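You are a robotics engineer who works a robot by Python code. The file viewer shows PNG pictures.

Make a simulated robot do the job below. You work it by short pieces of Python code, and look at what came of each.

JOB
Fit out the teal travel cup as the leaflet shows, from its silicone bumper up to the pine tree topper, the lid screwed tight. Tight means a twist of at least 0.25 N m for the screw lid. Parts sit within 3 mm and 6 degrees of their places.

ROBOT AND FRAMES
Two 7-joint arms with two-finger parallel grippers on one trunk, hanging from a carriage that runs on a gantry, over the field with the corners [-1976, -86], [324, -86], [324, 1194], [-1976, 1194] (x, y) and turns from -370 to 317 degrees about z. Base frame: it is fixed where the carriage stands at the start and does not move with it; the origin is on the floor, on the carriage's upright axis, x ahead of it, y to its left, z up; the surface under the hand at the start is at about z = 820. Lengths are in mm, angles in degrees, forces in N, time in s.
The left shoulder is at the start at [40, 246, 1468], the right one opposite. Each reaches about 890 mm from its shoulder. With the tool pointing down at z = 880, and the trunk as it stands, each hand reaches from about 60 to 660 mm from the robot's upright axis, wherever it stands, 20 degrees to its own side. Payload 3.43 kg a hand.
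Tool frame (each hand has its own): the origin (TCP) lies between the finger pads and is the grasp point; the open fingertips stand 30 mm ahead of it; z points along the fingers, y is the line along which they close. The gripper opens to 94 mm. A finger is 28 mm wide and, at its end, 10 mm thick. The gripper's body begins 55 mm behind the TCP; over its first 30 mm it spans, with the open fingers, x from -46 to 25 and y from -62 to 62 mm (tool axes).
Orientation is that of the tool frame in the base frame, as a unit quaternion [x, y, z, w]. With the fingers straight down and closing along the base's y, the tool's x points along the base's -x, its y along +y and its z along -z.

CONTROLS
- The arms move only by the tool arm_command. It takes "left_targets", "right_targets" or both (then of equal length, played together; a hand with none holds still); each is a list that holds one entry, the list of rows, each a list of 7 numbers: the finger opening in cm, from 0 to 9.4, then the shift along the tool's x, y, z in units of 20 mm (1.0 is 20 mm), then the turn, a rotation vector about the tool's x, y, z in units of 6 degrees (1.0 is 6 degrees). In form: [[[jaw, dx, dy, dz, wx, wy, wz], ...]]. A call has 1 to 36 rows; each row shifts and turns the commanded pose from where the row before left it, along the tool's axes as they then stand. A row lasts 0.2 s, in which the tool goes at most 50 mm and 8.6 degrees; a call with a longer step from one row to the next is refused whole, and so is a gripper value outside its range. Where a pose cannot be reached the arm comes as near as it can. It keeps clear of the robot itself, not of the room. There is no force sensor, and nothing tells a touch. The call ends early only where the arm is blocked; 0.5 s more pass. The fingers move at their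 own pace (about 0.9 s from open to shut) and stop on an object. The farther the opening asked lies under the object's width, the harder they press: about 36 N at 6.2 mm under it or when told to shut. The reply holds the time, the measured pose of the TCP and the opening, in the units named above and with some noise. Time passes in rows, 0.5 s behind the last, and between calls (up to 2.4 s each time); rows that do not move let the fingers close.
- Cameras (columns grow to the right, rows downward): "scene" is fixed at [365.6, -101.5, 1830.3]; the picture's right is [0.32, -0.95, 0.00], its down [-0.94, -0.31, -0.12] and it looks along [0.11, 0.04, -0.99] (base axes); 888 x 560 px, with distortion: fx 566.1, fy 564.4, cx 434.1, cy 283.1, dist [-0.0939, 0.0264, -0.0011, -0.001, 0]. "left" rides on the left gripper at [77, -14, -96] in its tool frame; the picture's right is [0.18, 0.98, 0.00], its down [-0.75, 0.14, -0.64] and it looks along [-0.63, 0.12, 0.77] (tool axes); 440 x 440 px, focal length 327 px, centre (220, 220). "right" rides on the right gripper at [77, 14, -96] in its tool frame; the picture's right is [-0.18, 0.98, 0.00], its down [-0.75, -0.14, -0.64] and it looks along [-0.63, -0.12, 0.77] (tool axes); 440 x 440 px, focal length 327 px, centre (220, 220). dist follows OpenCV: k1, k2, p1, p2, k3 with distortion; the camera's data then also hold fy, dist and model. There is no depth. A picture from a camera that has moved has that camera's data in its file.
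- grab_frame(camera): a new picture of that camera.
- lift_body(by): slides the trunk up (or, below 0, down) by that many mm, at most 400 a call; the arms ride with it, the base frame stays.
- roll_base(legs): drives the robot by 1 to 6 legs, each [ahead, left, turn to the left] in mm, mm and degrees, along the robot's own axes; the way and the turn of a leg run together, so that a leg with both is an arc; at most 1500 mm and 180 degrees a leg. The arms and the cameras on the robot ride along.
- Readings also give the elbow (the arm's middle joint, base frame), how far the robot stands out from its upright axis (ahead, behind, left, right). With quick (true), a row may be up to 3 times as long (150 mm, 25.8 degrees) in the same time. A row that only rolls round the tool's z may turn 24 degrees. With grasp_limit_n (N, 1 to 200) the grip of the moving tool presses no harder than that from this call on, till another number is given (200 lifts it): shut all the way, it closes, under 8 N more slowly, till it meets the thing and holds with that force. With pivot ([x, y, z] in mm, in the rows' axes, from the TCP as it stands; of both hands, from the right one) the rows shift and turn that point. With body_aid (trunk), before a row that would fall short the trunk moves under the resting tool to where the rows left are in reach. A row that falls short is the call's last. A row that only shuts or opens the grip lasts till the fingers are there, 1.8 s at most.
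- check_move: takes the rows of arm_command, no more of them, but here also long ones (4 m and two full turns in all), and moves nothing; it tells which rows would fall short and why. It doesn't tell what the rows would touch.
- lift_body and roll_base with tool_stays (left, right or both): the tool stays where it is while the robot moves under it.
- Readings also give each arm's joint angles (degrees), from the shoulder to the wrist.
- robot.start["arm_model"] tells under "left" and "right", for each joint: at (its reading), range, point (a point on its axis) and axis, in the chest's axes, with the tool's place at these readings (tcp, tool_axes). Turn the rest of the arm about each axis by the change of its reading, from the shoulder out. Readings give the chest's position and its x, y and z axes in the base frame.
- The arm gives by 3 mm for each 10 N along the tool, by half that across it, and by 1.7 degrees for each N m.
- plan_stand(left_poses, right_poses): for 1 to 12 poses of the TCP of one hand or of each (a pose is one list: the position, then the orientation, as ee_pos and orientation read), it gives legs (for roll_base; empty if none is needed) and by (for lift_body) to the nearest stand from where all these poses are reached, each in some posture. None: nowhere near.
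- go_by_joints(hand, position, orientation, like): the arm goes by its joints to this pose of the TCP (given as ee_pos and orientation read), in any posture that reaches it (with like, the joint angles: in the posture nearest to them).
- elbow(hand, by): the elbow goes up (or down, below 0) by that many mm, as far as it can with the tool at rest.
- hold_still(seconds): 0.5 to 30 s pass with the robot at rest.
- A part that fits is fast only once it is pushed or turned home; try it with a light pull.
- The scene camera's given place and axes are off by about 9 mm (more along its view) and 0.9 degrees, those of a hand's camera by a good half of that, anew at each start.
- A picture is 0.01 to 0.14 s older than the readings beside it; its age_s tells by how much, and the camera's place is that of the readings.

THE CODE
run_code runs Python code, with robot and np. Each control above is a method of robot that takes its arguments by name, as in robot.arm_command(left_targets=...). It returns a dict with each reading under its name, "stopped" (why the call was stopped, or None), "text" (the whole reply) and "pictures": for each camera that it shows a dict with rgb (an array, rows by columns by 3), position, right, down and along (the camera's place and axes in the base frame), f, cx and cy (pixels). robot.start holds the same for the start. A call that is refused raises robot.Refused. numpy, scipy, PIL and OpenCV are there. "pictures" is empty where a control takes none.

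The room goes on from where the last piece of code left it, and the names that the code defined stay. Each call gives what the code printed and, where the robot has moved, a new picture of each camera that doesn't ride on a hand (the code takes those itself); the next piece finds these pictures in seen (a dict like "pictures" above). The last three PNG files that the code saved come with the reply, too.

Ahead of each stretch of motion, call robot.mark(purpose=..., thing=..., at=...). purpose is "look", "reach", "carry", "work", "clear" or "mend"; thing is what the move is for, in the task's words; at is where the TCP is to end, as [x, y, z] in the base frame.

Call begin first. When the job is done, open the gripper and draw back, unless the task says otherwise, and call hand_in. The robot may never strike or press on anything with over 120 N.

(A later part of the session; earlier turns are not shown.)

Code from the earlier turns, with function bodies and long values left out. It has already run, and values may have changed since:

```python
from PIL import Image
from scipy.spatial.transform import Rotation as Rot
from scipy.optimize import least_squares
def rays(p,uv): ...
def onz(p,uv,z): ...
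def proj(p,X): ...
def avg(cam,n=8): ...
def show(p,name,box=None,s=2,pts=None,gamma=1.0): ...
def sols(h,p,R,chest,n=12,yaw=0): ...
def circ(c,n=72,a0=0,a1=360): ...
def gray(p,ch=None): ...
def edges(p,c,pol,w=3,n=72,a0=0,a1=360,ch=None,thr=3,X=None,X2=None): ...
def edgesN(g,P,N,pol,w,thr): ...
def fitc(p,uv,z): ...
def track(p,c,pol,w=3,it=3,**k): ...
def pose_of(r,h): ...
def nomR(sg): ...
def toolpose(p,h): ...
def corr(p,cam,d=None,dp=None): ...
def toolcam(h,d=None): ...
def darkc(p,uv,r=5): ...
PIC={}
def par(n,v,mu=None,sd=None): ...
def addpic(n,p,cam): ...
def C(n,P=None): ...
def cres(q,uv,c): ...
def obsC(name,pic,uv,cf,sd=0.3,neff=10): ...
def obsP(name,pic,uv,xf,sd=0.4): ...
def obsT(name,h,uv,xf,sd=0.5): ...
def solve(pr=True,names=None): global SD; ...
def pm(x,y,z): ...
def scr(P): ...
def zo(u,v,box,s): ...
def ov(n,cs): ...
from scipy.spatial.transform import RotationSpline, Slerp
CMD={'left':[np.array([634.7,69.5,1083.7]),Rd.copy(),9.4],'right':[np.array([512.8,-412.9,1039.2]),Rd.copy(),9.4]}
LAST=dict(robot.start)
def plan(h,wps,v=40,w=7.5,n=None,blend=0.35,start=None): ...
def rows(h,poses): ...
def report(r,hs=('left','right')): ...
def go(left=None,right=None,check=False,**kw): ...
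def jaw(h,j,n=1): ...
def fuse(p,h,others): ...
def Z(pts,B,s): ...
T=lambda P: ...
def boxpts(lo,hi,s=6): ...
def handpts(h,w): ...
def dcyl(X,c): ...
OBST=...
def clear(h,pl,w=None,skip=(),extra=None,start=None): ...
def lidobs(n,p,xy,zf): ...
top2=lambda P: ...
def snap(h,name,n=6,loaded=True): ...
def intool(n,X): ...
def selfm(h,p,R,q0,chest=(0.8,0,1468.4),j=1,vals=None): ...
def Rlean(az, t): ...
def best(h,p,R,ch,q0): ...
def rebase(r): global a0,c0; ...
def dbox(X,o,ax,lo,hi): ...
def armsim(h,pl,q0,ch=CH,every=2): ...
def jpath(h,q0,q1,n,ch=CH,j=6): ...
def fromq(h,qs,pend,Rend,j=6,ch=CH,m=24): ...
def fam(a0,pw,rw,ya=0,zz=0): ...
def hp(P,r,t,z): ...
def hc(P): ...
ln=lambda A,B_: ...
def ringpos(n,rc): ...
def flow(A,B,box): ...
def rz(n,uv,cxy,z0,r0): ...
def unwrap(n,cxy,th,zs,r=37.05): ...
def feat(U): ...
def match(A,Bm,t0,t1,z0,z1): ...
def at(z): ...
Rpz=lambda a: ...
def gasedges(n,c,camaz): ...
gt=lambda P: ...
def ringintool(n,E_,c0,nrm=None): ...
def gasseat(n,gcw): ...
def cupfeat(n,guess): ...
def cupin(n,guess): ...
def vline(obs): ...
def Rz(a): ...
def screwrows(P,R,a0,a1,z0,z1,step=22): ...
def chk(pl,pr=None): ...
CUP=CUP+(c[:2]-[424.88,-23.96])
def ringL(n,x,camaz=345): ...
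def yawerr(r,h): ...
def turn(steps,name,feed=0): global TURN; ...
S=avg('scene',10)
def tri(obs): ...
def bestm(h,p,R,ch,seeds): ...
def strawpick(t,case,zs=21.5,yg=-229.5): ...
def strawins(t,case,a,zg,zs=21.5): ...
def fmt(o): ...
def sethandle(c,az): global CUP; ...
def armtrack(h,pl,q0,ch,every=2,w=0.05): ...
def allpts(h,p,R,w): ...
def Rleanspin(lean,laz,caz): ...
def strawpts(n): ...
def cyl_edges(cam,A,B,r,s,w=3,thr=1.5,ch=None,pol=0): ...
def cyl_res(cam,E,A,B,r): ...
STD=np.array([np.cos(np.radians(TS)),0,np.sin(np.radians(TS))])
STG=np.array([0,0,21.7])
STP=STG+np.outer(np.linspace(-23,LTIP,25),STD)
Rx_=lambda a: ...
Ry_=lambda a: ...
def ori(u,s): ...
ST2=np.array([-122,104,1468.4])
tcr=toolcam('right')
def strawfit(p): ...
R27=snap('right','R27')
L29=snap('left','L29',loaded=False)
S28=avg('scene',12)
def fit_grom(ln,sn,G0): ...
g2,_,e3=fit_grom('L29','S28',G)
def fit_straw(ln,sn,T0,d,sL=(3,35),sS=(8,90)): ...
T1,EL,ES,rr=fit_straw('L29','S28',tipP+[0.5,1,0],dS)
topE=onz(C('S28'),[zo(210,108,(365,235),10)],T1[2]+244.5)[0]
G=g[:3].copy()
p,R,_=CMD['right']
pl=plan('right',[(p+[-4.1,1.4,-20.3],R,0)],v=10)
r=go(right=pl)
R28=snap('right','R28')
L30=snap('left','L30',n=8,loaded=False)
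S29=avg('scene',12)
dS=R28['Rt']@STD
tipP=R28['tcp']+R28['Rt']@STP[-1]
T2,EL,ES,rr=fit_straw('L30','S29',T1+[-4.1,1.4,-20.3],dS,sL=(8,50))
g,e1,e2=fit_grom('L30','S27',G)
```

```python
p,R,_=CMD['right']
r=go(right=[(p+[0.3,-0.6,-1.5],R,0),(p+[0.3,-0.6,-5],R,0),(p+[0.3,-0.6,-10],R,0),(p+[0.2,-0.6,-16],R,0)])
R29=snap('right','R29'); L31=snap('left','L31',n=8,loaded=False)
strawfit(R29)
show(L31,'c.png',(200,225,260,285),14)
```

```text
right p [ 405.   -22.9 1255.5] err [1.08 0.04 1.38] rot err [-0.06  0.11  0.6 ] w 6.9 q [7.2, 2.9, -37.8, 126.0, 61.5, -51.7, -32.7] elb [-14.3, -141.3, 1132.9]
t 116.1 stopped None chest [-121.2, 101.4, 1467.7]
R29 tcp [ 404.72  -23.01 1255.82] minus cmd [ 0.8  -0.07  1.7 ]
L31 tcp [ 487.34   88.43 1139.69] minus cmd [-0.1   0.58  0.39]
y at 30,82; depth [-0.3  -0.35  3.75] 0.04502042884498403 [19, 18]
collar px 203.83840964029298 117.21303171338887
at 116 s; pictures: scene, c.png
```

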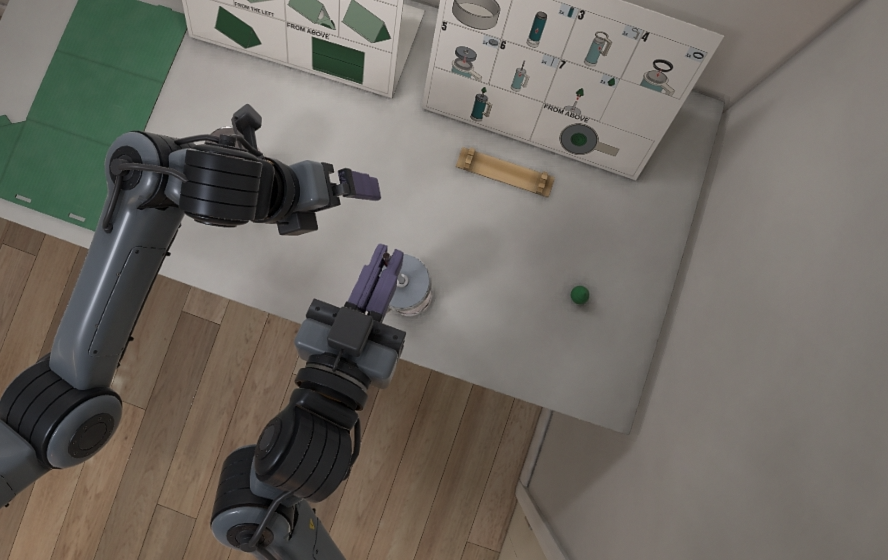

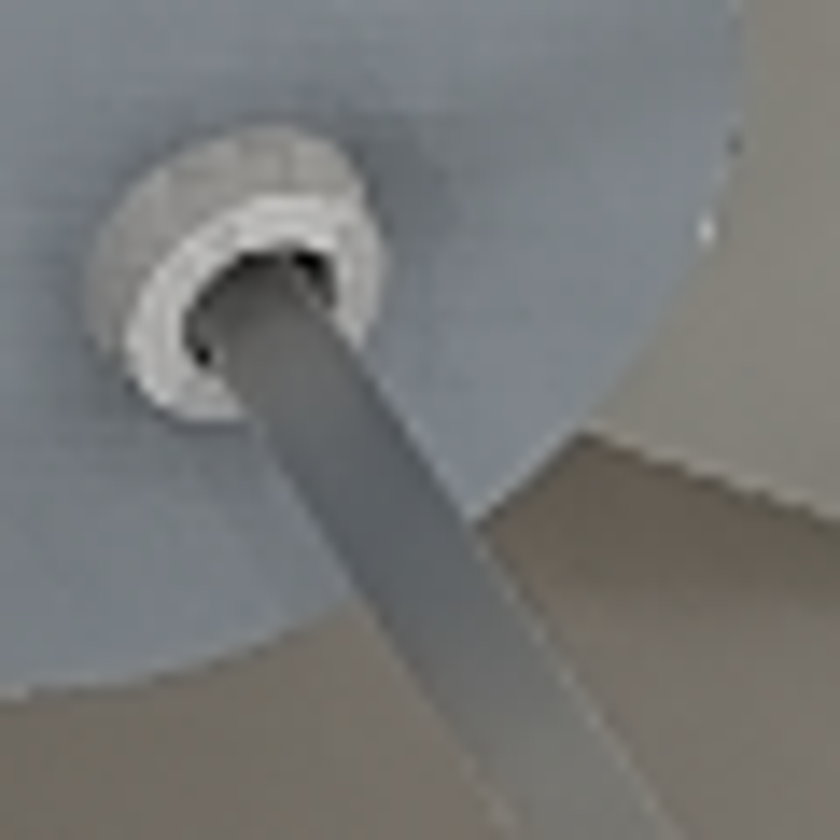

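```python
p,R,_=CMD['right']
pl=plan('right',[(p+[-0.3,-0.3,-174],R,0)],v=17)
r=go(right=pl)
R30=snap('right','R30'); L32=snap('left','L32',n=8,loaded=False)
strawfit(R30); print('grip point',R30['tcp']+R30['Rt']@STG,'grommet',G)
show(L32,'a.png',(170,200,300,310),7); show(R30,'b.png',(110,10,310,180),5)
```

```text
right p [ 405.3  -23.4 1084. ] err [ 1.68 -0.16  3.88] rot err [-0.06  0.36  0.6 ] w 6.9 q [-3.7, 10.9, -36.2, 107.0, 38.8, -30.3, 0.4] elb [-78.0, -191.9, 1127.5]
t 119.1 stopped None chest [-121.2, 101.4, 1467.6]
R30 tcp [ 405.19  -23.28 1083.22] minus cmd [ 1.57 -0.03  3.1 ]
L32 tcp [ 487.31   88.43 1139.69] minus cmd [-0.13  0.58  0.39]
y at 30,82; depth [-0.32  1.54  2.95] 0.083589164138965 [4, 7]
collar px 204.61803943553406 117.19442716864778
grip point [ 425.54  -23.73 1075.69] grommet [ 426.18  -21.85 1040.96]
at 119 s; pictures: scene, a.png, b.png
```

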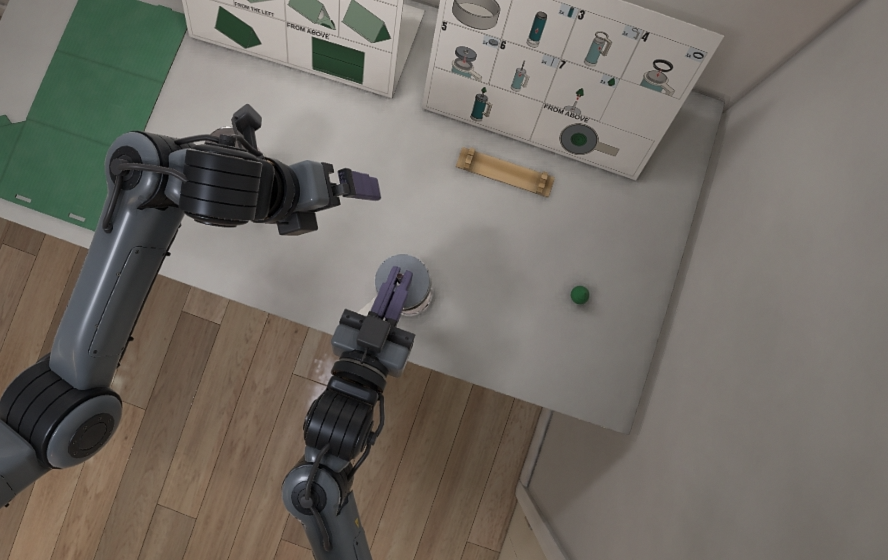

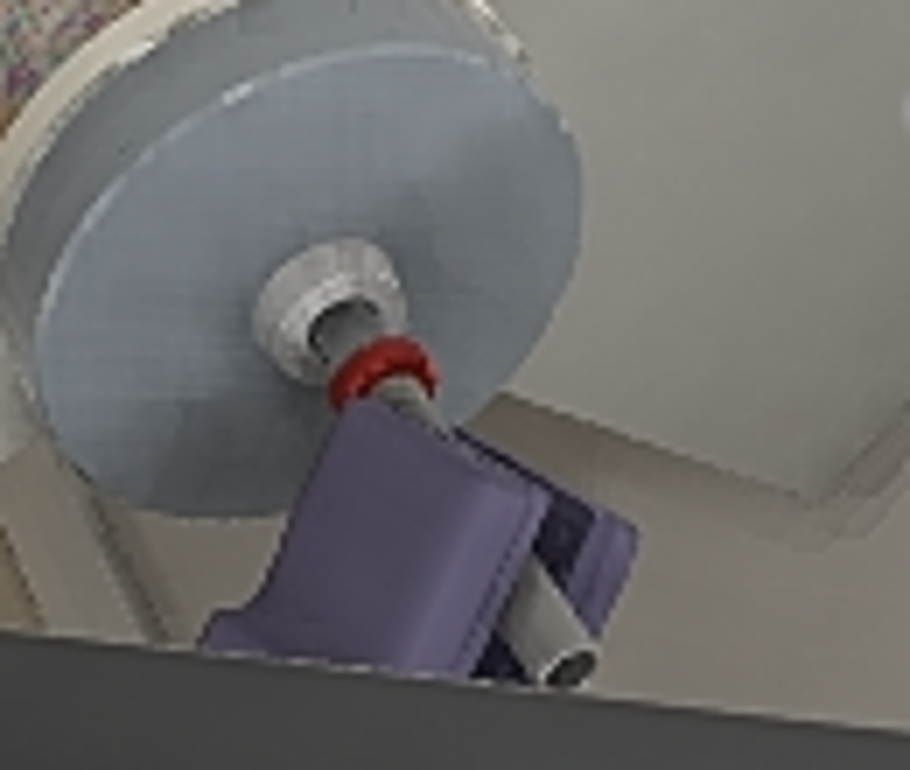

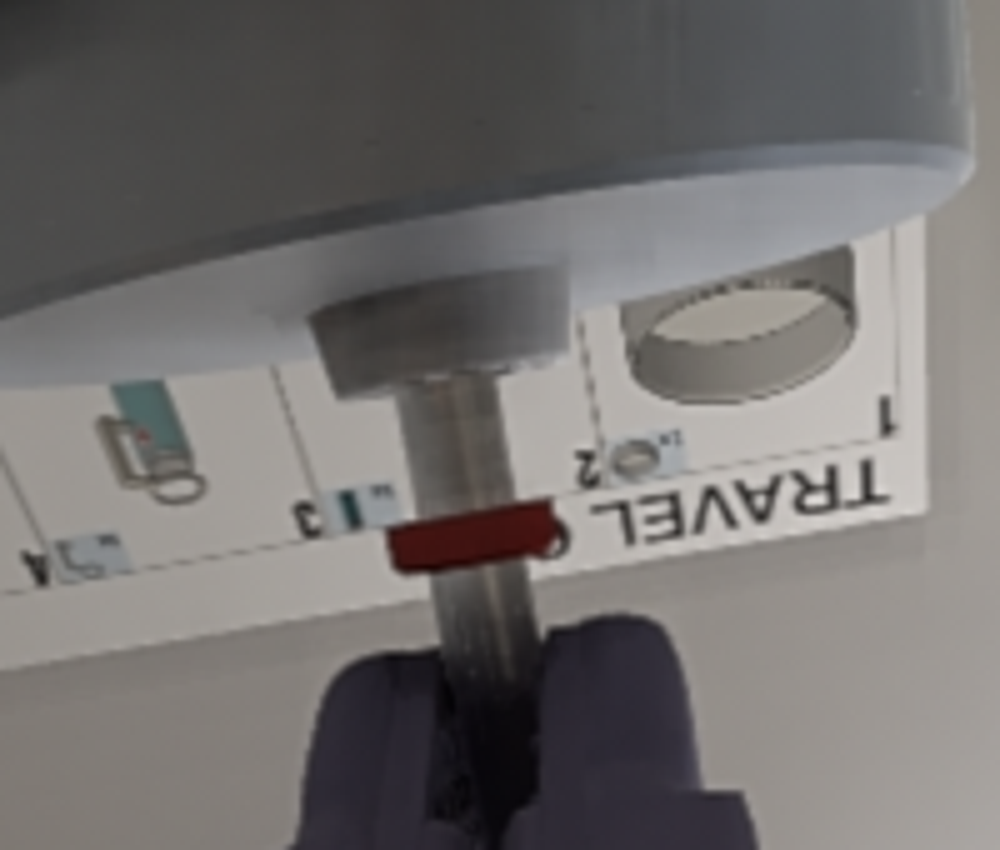

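```python
def on_axis(uv,A=STG,d=STD,cam=None,off=0):
    cam=cam or tcr; v=rays(cam,uv)[0]; o=np.array(cam['position']); n=np.array([STD[2],0,-STD[0]])
    t=np.linalg.lstsq(np.c_[d,-v],o-(A+n*off),rcond=None)[0]; return t[0]
B=(110,10)
print('collar underside',on_axis(zo(470,513,B,5),off=6.5),'collar top',on_axis(zo(478,563,B,5),off=6.5),'grommet top',on_axis(zo(450,378,B,5),off=0),on_axis(zo(450,373,B,5),off=8.9))
```

```text
collar underside 25.569548254312615 collar top 22.010621890041147 grommet top 35.14513972909964 35.013355284102445
at 119 s; pictures: none, as the robot has not moved
```

```python
robot.mark(purpose='work',thing='straw',at=(R30['tcp']+[0,0,-9.5]).tolist())
p,R,_=CMD['right']; pPress=p.copy()
r=go(right=[(p+[0,0,-3],R,0),(p+[0,0,-7],R,0),(p+[0,0,-10.5],R,0),(p+[0,0,-12.5],R,0)])
R31=snap('right','R31'); L33=snap('left','L33',n=8,loaded=False)
strawfit(R31); print('grip point',R31['tcp']+R31['Rt']@STG)
show(L33,'a.png',(170,200,300,310),7); show(R31,'b.png',(110,10,310,180),5)
```

```text
right p [ 404.2  -22.7 1073.1] err [0.58 0.54 5.48] rot err [ 0.15 -0.05  0.89] w 6.9 q [-3.5, 11.6, -37.0, 105.5, 38.9, -28.9, 2.1] elb [-74.1, -195.5, 1130.6]
t 120.2 stopped None chest [-121.1, 101.4, 1467.2]
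R31 tcp [ 404.06  -22.97 1073.59] minus cmd [0.44 0.27 5.97]
L33 tcp [ 487.45   88.39 1139.82] minus cmd [0.01 0.55 0.52]
y at 30,82; depth [ 0.23 -0.11 -2.56] 0.2153354178333573 [5, 6]
collar px 204.5698879030973 117.34318652712108
grip point [ 424.44  -23.4  1066.15]
at 120 s; pictures: scene, a.png, b.png
```

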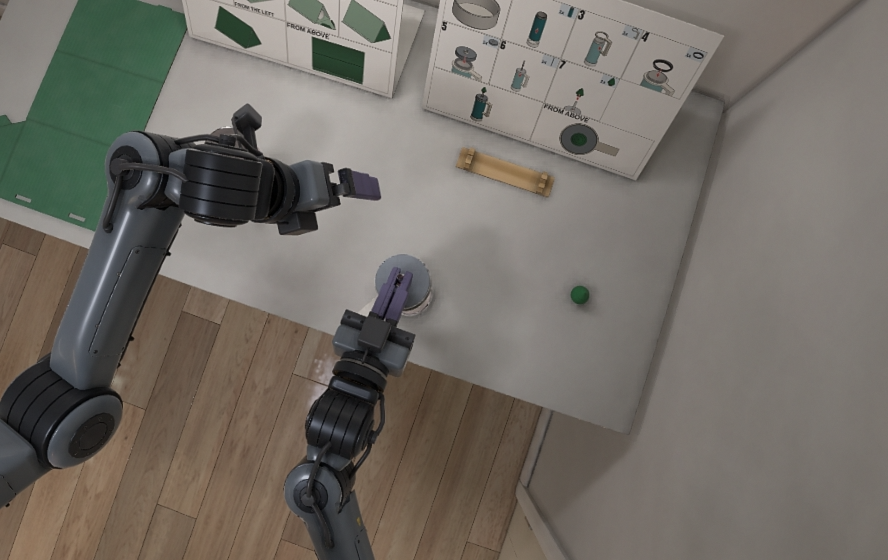

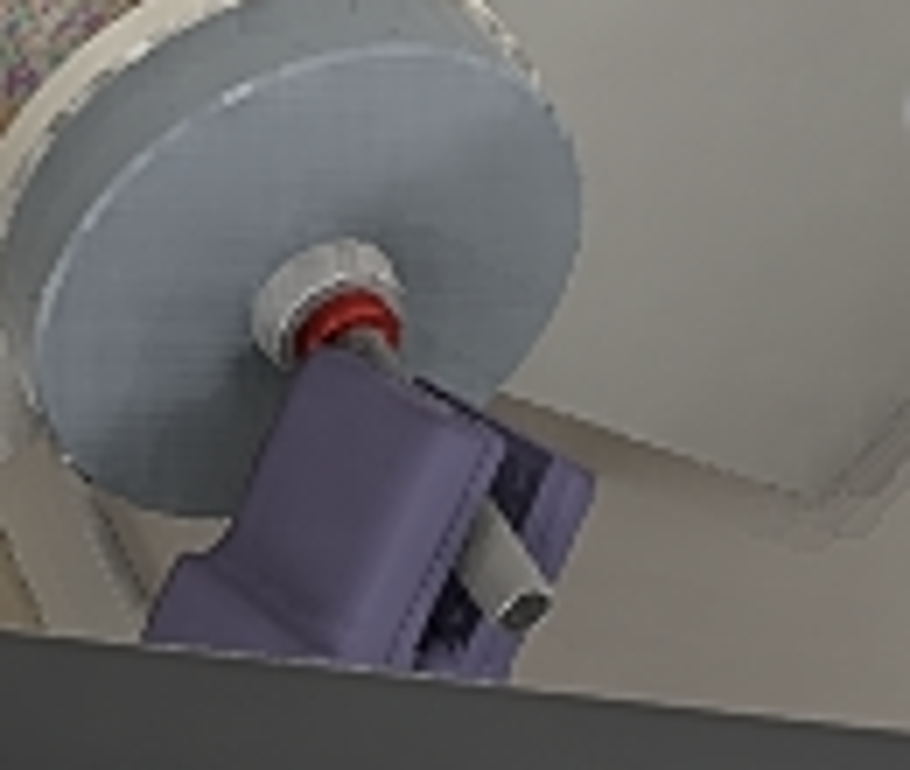

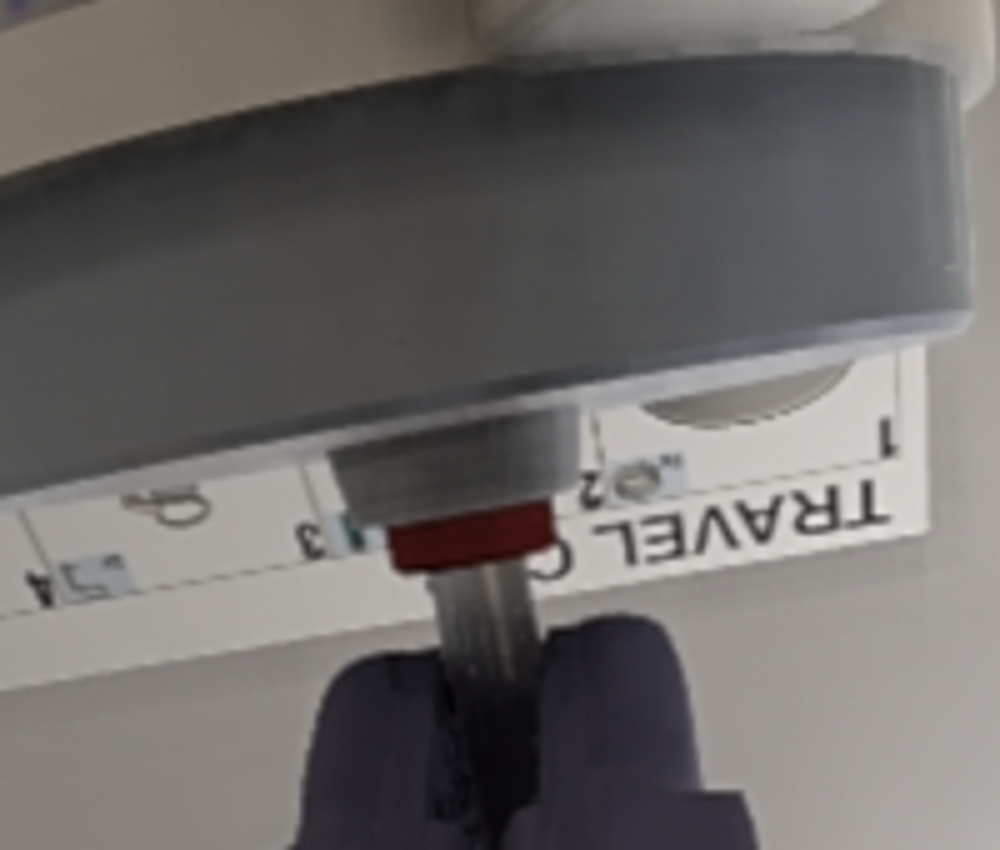

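```python
r=go(right=[(pPress+[0,0,-9.5],R,0),(pPress+[0,0,-7],R,0)])
R32=snap('right','R32'); L34=snap('left','L34',n=8,loaded=False)
print('lid shift in left',flow(L33,L34,(175,205,255,240)),'lid shift in right',flow(R31,R32,(120,10,300,100)))
show(L34,'a.png',(170,200,300,310),7); show(R32,'b.png',(110,10,310,180),5)
```

```text
right p [ 404.4  -24.8 1075.2] err [ 0.78 -1.56  2.08] rot err [-0.06  0.36  0.6 ] w 6.9 q [-3.4, 11.6, -36.8, 105.8, 38.7, -29.6, 2.0] elb [-74.1, -195.5, 1130.6]
t 120.9 stopped None chest [-121.5, 99.2, 1467.0]
R32 tcp [ 404.89  -25.11 1074.48] minus cmd [ 1.27 -1.87  1.36]
L34 tcp [ 487.13   88.43 1139.56] minus cmd [-0.31  0.59  0.26]
lid shift in left ((2.2064994588620905, 0.5430379848587634), 0.7998277929094103) lid shift in right ((-0.044592546174129666, 0.40320165491810656), 0.6715793038591926)
at 121 s; pictures: scene, a.png, b.png
```

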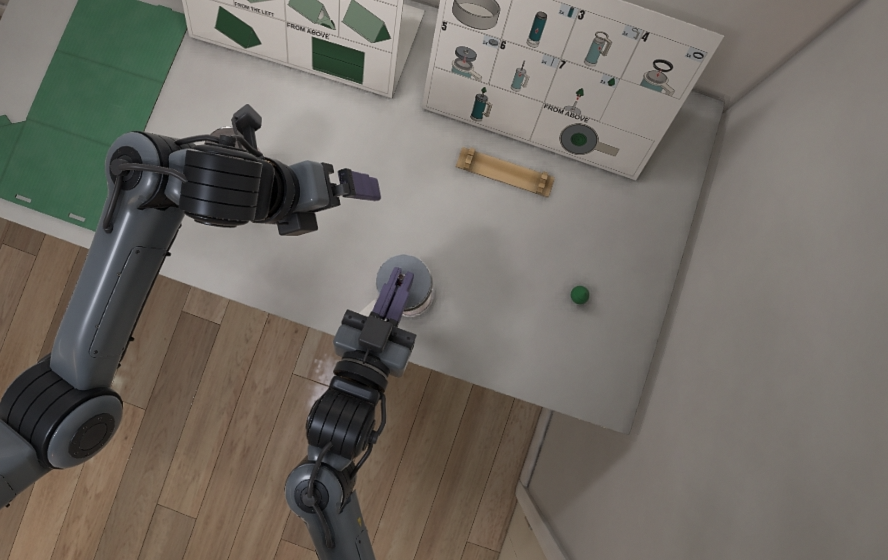

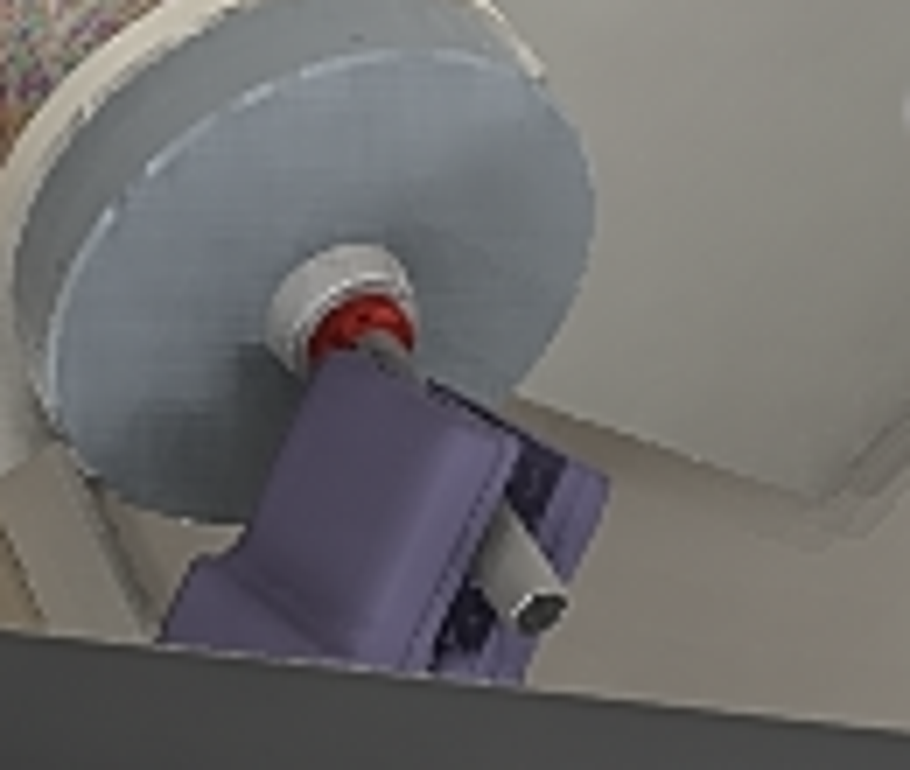

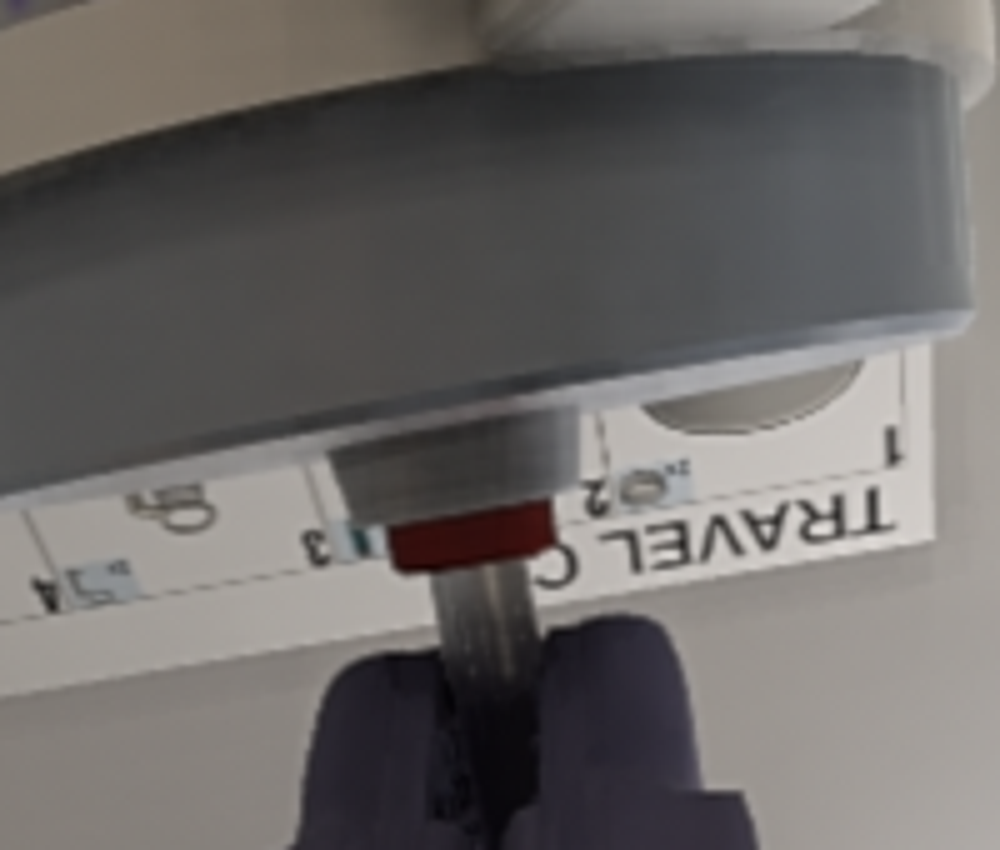

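```python
TP=np.array([520.3,-312.2,819.2])
L=[]
for n in PIC:
    c=C(n); d=(TP+[0,0,22]-c['position'])@np.array(c['along']); uv=proj(c,TP+[0,0,22])[0]
    if PIC[n][1]!='scene' and d>0 and (uv>15).all() and uv[0]<425 and uv[1]<290: L.append((round(d),n,uv.round(),np.round(c['position'])))
L.sort(key=lambda a:a[0]); print(L)
ims=[]
for d,n,uv,_ in L[:8]:
    h=int(327*40/d); b=(int(uv[0]-h),int(uv[1]-h),int(uv[0]+h),int(uv[1]+h))
    ims.append(np.array(Image.fromarray(((PIC[n][0]['rgb'].clip(0,255)/255)**0.7*255).astype(np.uint8)).crop(b).resize((360,360),Image.BICUBIC)))
while len(ims)<8: ims.append(ims[0]*0)
Image.fromarray(np.vstack([np.hstack(ims[:4]),np.hstack(ims[4:8])])).save('a.png')
```

```text
[(175, 'R4', array([372., 193.]), array([ 365., -327.,  956.])), (178, 'R3', array([364., 196.]), array([ 366., -329.,  959.])), (261, 'R0', array([344.,  44.]), array([ 442., -397., 1131.])), (271, 'R1', array([258.,  61.]), array([ 441., -328., 1133.])), (286, 'R2', array([159., 156.]), array([ 334., -260., 1065.])), (305, 'R22', array([146., 206.]), array([ 283., -205., 1016.])), (482, 'L16', array([275., 276.]), array([ 425.,   59., 1156.])), (483, 'L22', array([262., 281.]), array([ 421.,   60., 1153.])), (509, 'L25', array([286., 138.]), array([ 505.,   51., 1234.])), (593, 'L29', array([316., 179.]), array([ 525.,  171., 1234.])), (593, 'L30', array([316., 179.]), array([ 525.,  171., 1235.])), (593, 'L31', array([316., 179.]), array([ 525.,  171., 1235.])), (593, 'L32', array([316., 179.]), array([ 525.,  171., 1235.])), (593, 'L34', array([317., 179.]), array([ 525.,  171., 1234.])), (594, 'L33', array([316., 179.]), array([ 525.,  171., 1235.])), (625, 'L27', array([211., 274.]), array([ 782.,  111., 1234.])), (625, 'L28', array([212., 274.]), array([ 783.,  111.,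 1234.])), (626, 'L26', array([212., 273.]), array([ 782.,  111., 1234.]))]
at 121 s; pictures: a.png
```

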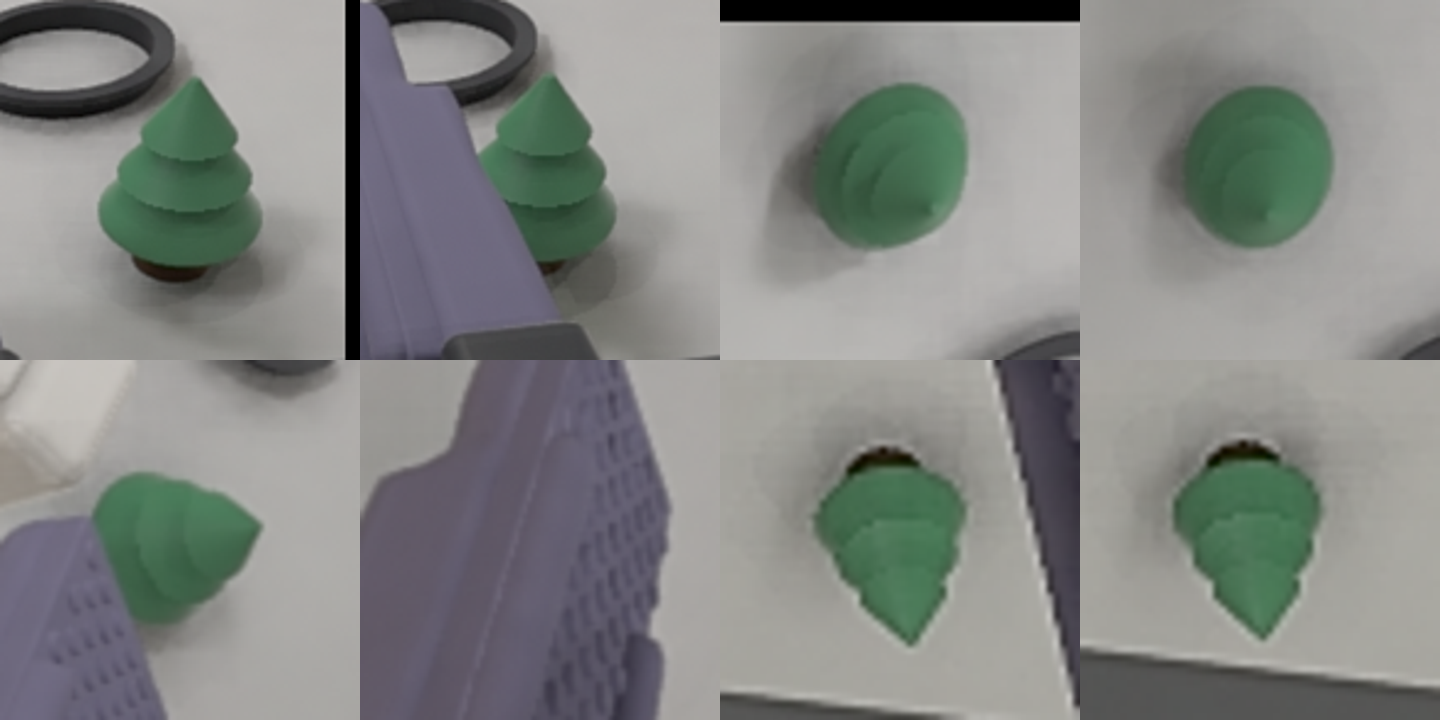

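```python
S30=avg('scene',10); addpic('S30',S30,'scene')
c_,e,rr=track(C('S30'),np.array([520.3,-312.2,831.4,16.8]),1,w=2,a0=100,a1=210); print(c_,rr,len(e))
print('scene shift of topper since earlier',flow(S,S30,(555,270,605,320)))
LAM=42; AT=-10; CT=np.array([6.5,0,24.])
RT=Rlean(AT,LAM); pT=TP+[0,0,12.2]-RT@CT; print(pT)
OBST['straw']=lambda X:dcyl(X,(*CUP,4,1040,1090))
OBST['tree']=lambda X:np.minimum.reduce([dcyl(X,(520.3,-312.2,16.8,830,833)),dcyl(X,(520.3,-312.2,13.6,830,843)),dcyl(X,(520.3,-312.2,9,819,860)),dcyl(X,(520.3,-312.2,2,819,867))])
p,R,_=CMD['right']; pset=pPress+[0,0,-9.5]
preT=pT-RT[:,2]*28+[0,0,8]
sl_=Slerp([0,1],Rot.from_matrix([R,RT]))
hz=R[:,2]*[1,1,0]; hz/=np.linalg.norm(hz)
pl=[(pset,R,0),(pset,R,5.4)]+plan('right',[(pset-hz*38+[0,0,4],R,5.4),(np.array([385,-150,1055]),sl_(0.35).as_matrix(),5.4),(preT+[-20,5,50],RT,5.4),(preT,RT,5.4)],start=[pset,R,5.4],v=38)
print(len(pl)); clear('right',pl[2:],start=[pset,R,5.4]); q=armtrack('right',pl,LAST['right_joint angles'],ST2,3)
clear('right',[(pT,RT,5.4)],start=[preT,RT,5.4])
r=go(right=pl+[(pT,RT,5.4)],check=True)
```

```text
[ 518.9  -311.55  831.4    15.52] 0.015866602494632787 72
scene shift of topper since earlier ((0.02400479320509774, -0.02899851892248506), 0.9626849296569824)
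[ 509.24 -310.25  853.58]
15
{('fing', 'cup'): (11.4, 3), ('fing', 'table'): (30.7, 12), ('fing', 'tree'): (19.1, 12), ('fing', 'handle'): (20.5, 3), ('fing', 'lid'): (6.9, 3), ('fing', 'straw'): (16.6, 2)}
0 [ -3.  11. -37. 105.  39. -28.   2.] elb [ -77. -190. 1132.] j5 [ 148.  -16. 1125.] j6 [ 225.  -17. 1136.] 0.0
3 [ -9.  14. -38. 111.  41. -29.   1.] elb [-108. -205. 1135.] j5 [ 113.  -24. 1130.] j6 [ 190.  -27. 1141.] 0.0
6 [-10.  24. -23. 112.  23. -40.  18.] elb [-110. -271. 1155.] j5 [ 142. -140. 1136.] j6 [ 219. -130. 1149.] 0.0
9 [ -4.  25. -12.  97.   1. -41.  32.] elb [ -72. -281. 1158.] j5 [ 204. -224. 1116.] j6 [ 280. -207. 1113.] 0.0
12 [  9.  24.  -8.  72. -12. -37.  34.] elb [  -1. -278. 1167.] j5 [ 273. -293. 1089.] j6 [ 347. -279. 1069.] 0.0
14 [ 16.  22. -11.  56.  -9. -28.  31.] elb [  37. -262. 1173.] j5 [ 294. -292. 1054.] j6 [ 366. -285. 1024.] 0.0
{('fing', 'table'): (1.9, 0), ('fing', 'tree'): (10.2, 0), ('cam', 'table'): (26.3, 0)}
16 every row is in reach
at 121 s; pictures: scene
```

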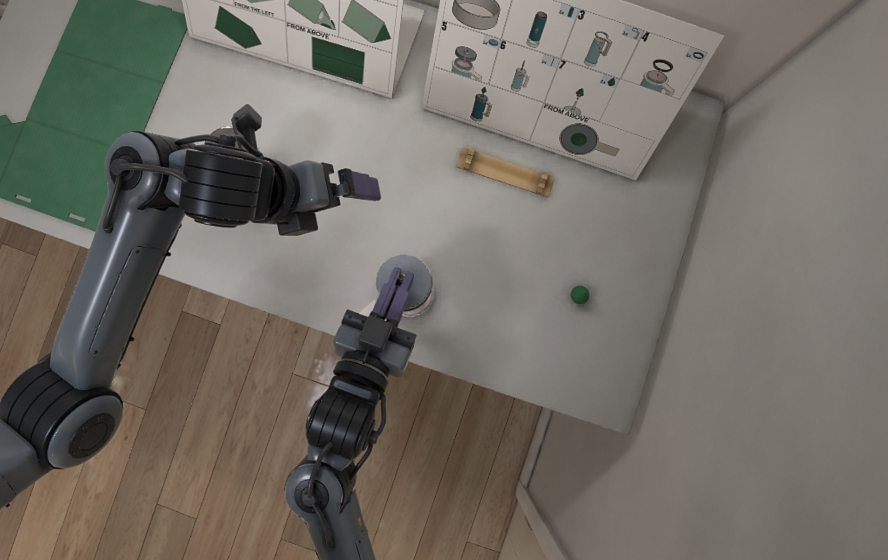

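```python
pset=pPress+[0,0,-10]
pl=plan('right',[(pset-hz*38+[0,0,10],R,5.4),(np.array([385,-150,1072]),sl_(0.35).as_matrix(),5.4),(preT+[-20,5,50],RT,5.4),(preT,RT,5.4)],start=[pset,R,5.4],v=38)
clear('right',pl,start=[pset,R,5.4])
robot.mark(purpose='clear',thing='straw',at=pset.tolist())
r=go(right=[(pset,R,0),(pset,R,5.4)])
robot.mark(purpose='reach',thing='pine tree topper',at=pT.tolist())
r=go(right=pl)
R33=snap('right','R33',loaded=False); L35=snap('left','L35',n=8,loaded=False); S31=avg('scene',12); addpic('S31',S31,'scene')
tiers=[(0,8),(12.2,16.8),(23,13.6),(33.7,9.3),(47.5,0.1)]
show(R33,'a.png',(100,20,320,240),4,pts=ov('R33',[(*TP[:2],TP[2]+z,r_) for z,r_ in tiers]))
show(L35,'b.png',(170,200,300,310),7); show(S31,'c.png',(345,245,445,335),9)
```

```text
{('fing', 'cup'): (18.2, 0), ('fing', 'table'): (30.7, 13), ('fing', 'tree'): (19.1, 13), ('fing', 'handle'): (29.7, 0), ('fing', 'lid'): (14.2, 0), ('fing', 'straw'): (16.8, 2)}
right p [ 405.   -23.4 1074.5] err [ 1.38 -0.16  4.38] rot err [-0.03  0.36  0.76] w 53.5 q [-3.4, 11.5, -36.9, 105.7, 38.9, -29.5, 1.8] elb [-76.0, -193.9, 1128.7]
t 122.2 stopped None chest [-121.3, 99.2, 1467.1]
right p [ 492.6 -305.4  888. ] err [1.81 1.6  5.61] rot err [-0.03  0.15  0.52] w 53.5 q [16.0, 21.7, -10.4, 57.6, -9.7, -29.6, 30.7] elb [37.0, -266.3, 1173.8]
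t 125.6 stopped None chest [-120.9, 100.7, 1467.4]
R33 tcp [ 492.49 -305.98  885.95] minus cmd [1.69 1.01 3.55]
L35 tcp [ 487.31   88.43 1139.69] minus cmd [-0.13  0.59  0.39]
at 126 s; pictures: scene, a.png, b.png, c.png
```

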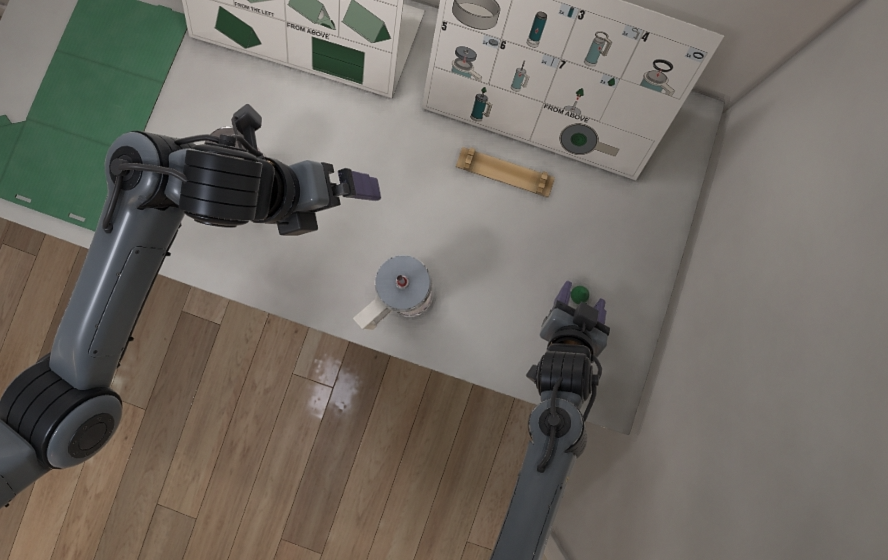

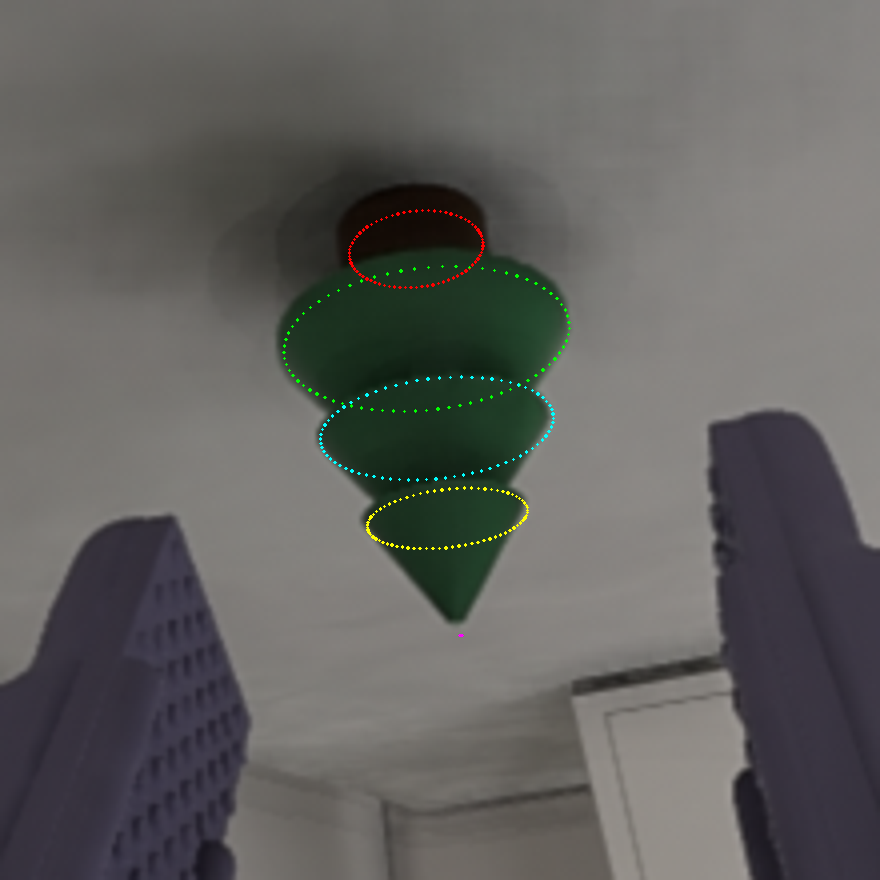

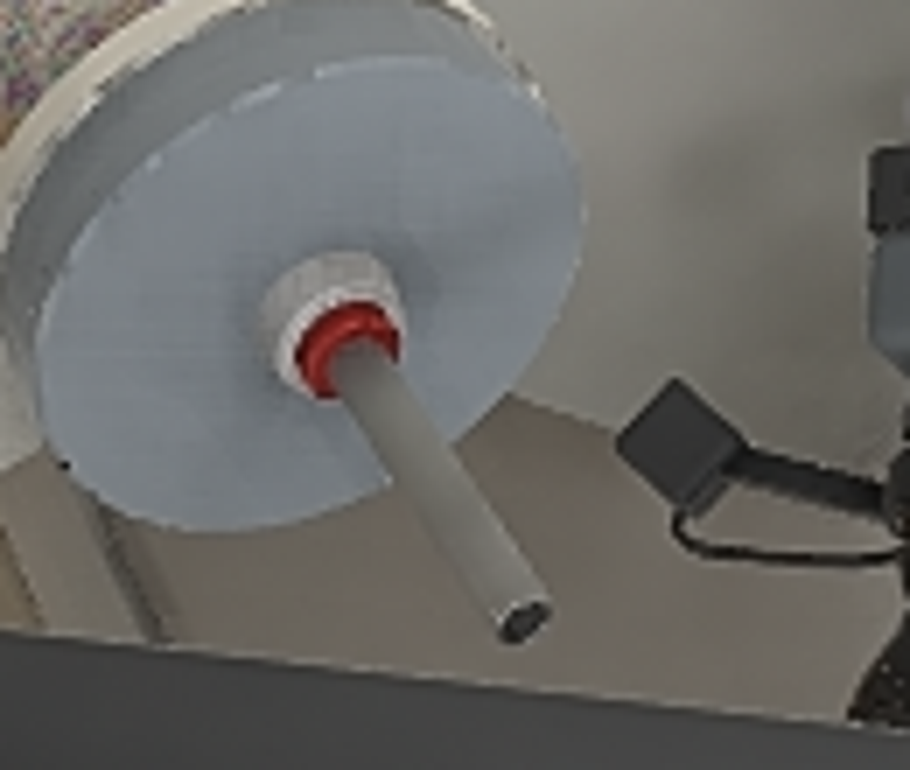

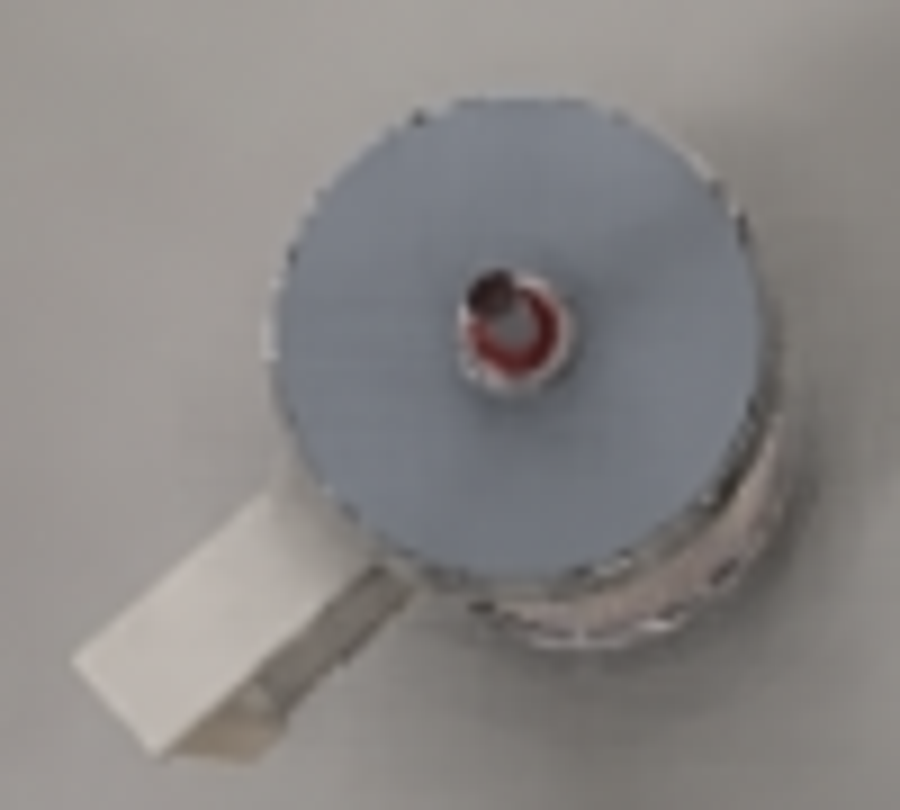

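```python
R33=snap('right','R33',n=10)
show(R33,'a.png',(150,50,260,185),8,pts=ov('R33',[(*TP[:2],TP[2]+z,r_) for z,r_ in tiers]),gamma=0.6)
show(R33,'b.png',(150,50,260,185),8,gamma=0.5)
show(S31,'c.png',(545,270,615,330),14,pts=ov('S31',[(*TP[:2],TP[2]+z,r_) for z,r_ in tiers[1:]]),gamma=0.7)
```

```text
R33 tcp [ 493.33 -305.48  887.72] minus cmd [2.54 1.52 5.33]
at 126 s; pictures: a.png, b.png, c.png
```

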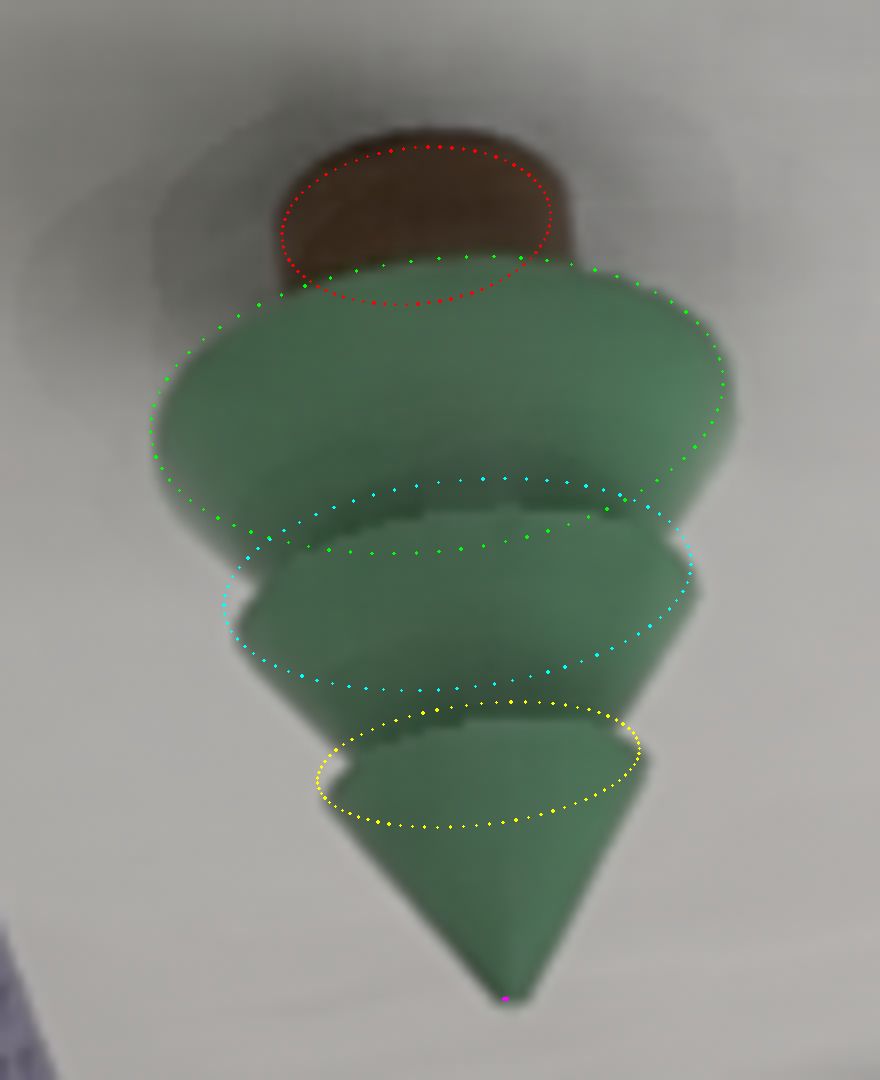

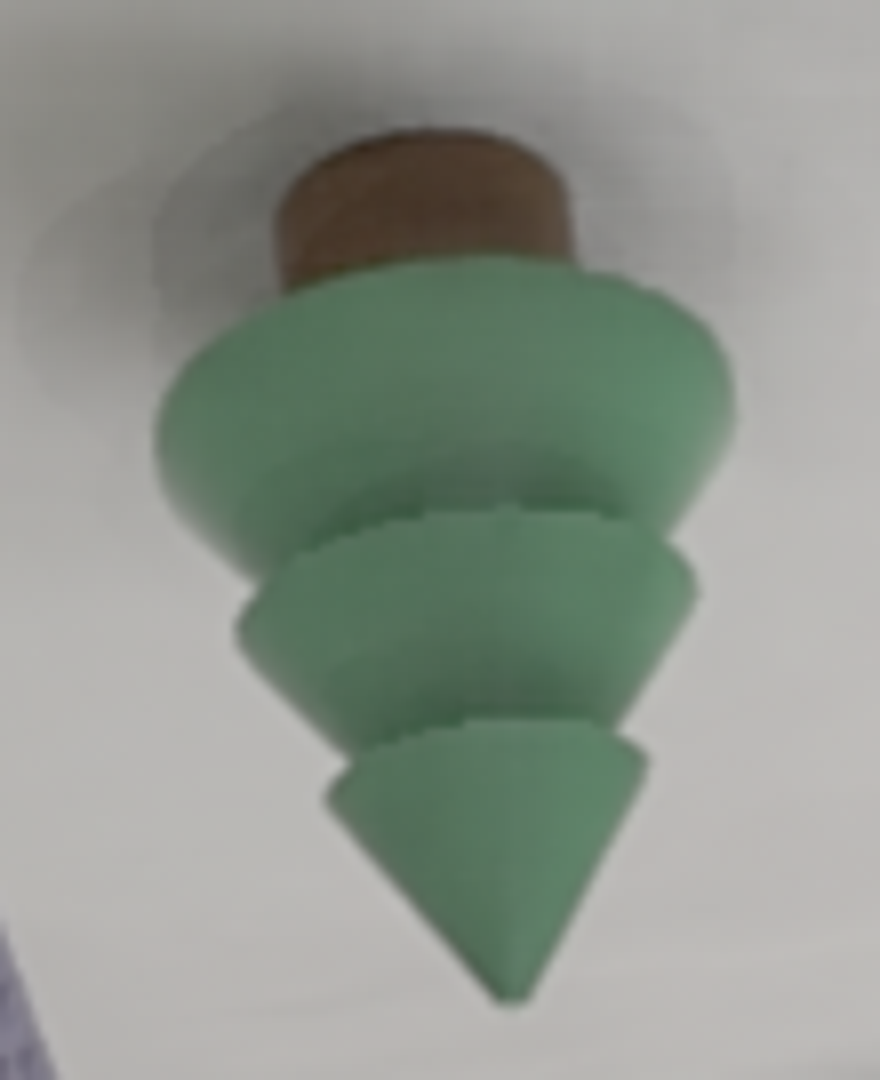

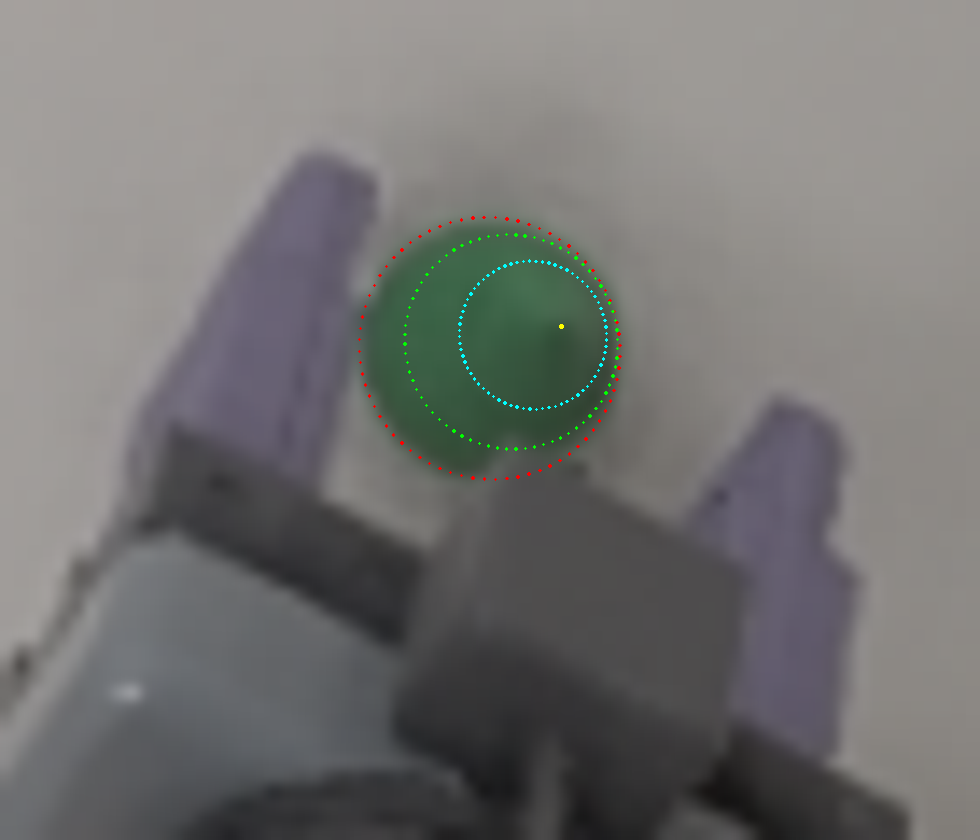

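```python
c=C('R33'); v=TP-np.array(c['position']); az=np.degrees(np.arctan2(-v[1],-v[0]))
cb,eb,rb=track(c,np.array([*TP,8.8]),1,w=2,a0=az-85,a1=az+85); print('trunk foot',cb,rb)
ct,et,rt=track(c,np.array([*TP[:2],831.6,16.8]),0,w=2,a0=az-80,a1=az+80); print('rim',ct,rt)
rimC=np.array([(cb[0]+ct[0]+TP[0])/3,(cb[1]+ct[1])/2,832.2]); it=intool('R33',rimC); print(rimC,'in tool',it)
p,R,_=CMD['right']; dlt=R33['Rt']@(it-CT); print('move',dlt)
pl=plan('right',[(p+dlt,R,5.0)],v=14)
r=go(right=pl)
R34=snap('right','R34',n=10); print('rim in tool',intool('R34',rimC))
X=allpts('right',R34['tcp'],R34['Rt'],50); print('lowest point',X[:,2].min())
show(R34,'a.png',(100,40,330,260),4,pts=ov('R34',[(*rimC[:2],TP[2]+z,r_) for z,r_ in [(0,8.8),(12.4,16.8),(47.5,.1)]])+[proj(tcr,[CT+[0,s*25,0] for s in (-1,1)])],gamma=0.6)
```

```text
trunk foot [ 519.44 -311.54  819.2     8.73] 0.051435275912303347
rim [ 520.38 -311.84  831.6    16.88] 0.0590354278958074
[ 520.04 -311.69  832.2 ] in tool [16.54 -1.68 59.65]
move [ 15.74  -4.36 -33.29]
right p [ 508.8 -310.6  851.5] err [2.27 0.76 2.39] rot err [-0.14  0.16  0.48] w 49.4 q [23.9, 18.8, -12.5, 40.3, -8.0, -20.5, 27.6] elb [78.7, -246.1, 1183.6]
t 127.2 stopped None chest [-120.9, 100.6, 1467.4]
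R34 tcp [ 508.36 -310.64  851.33] minus cmd [1.83 0.72 2.22]
rim in tool [ 4.02  0.94 22.05]
lowest point 819.5279653133437
at 127 s; pictures: scene, a.png
```

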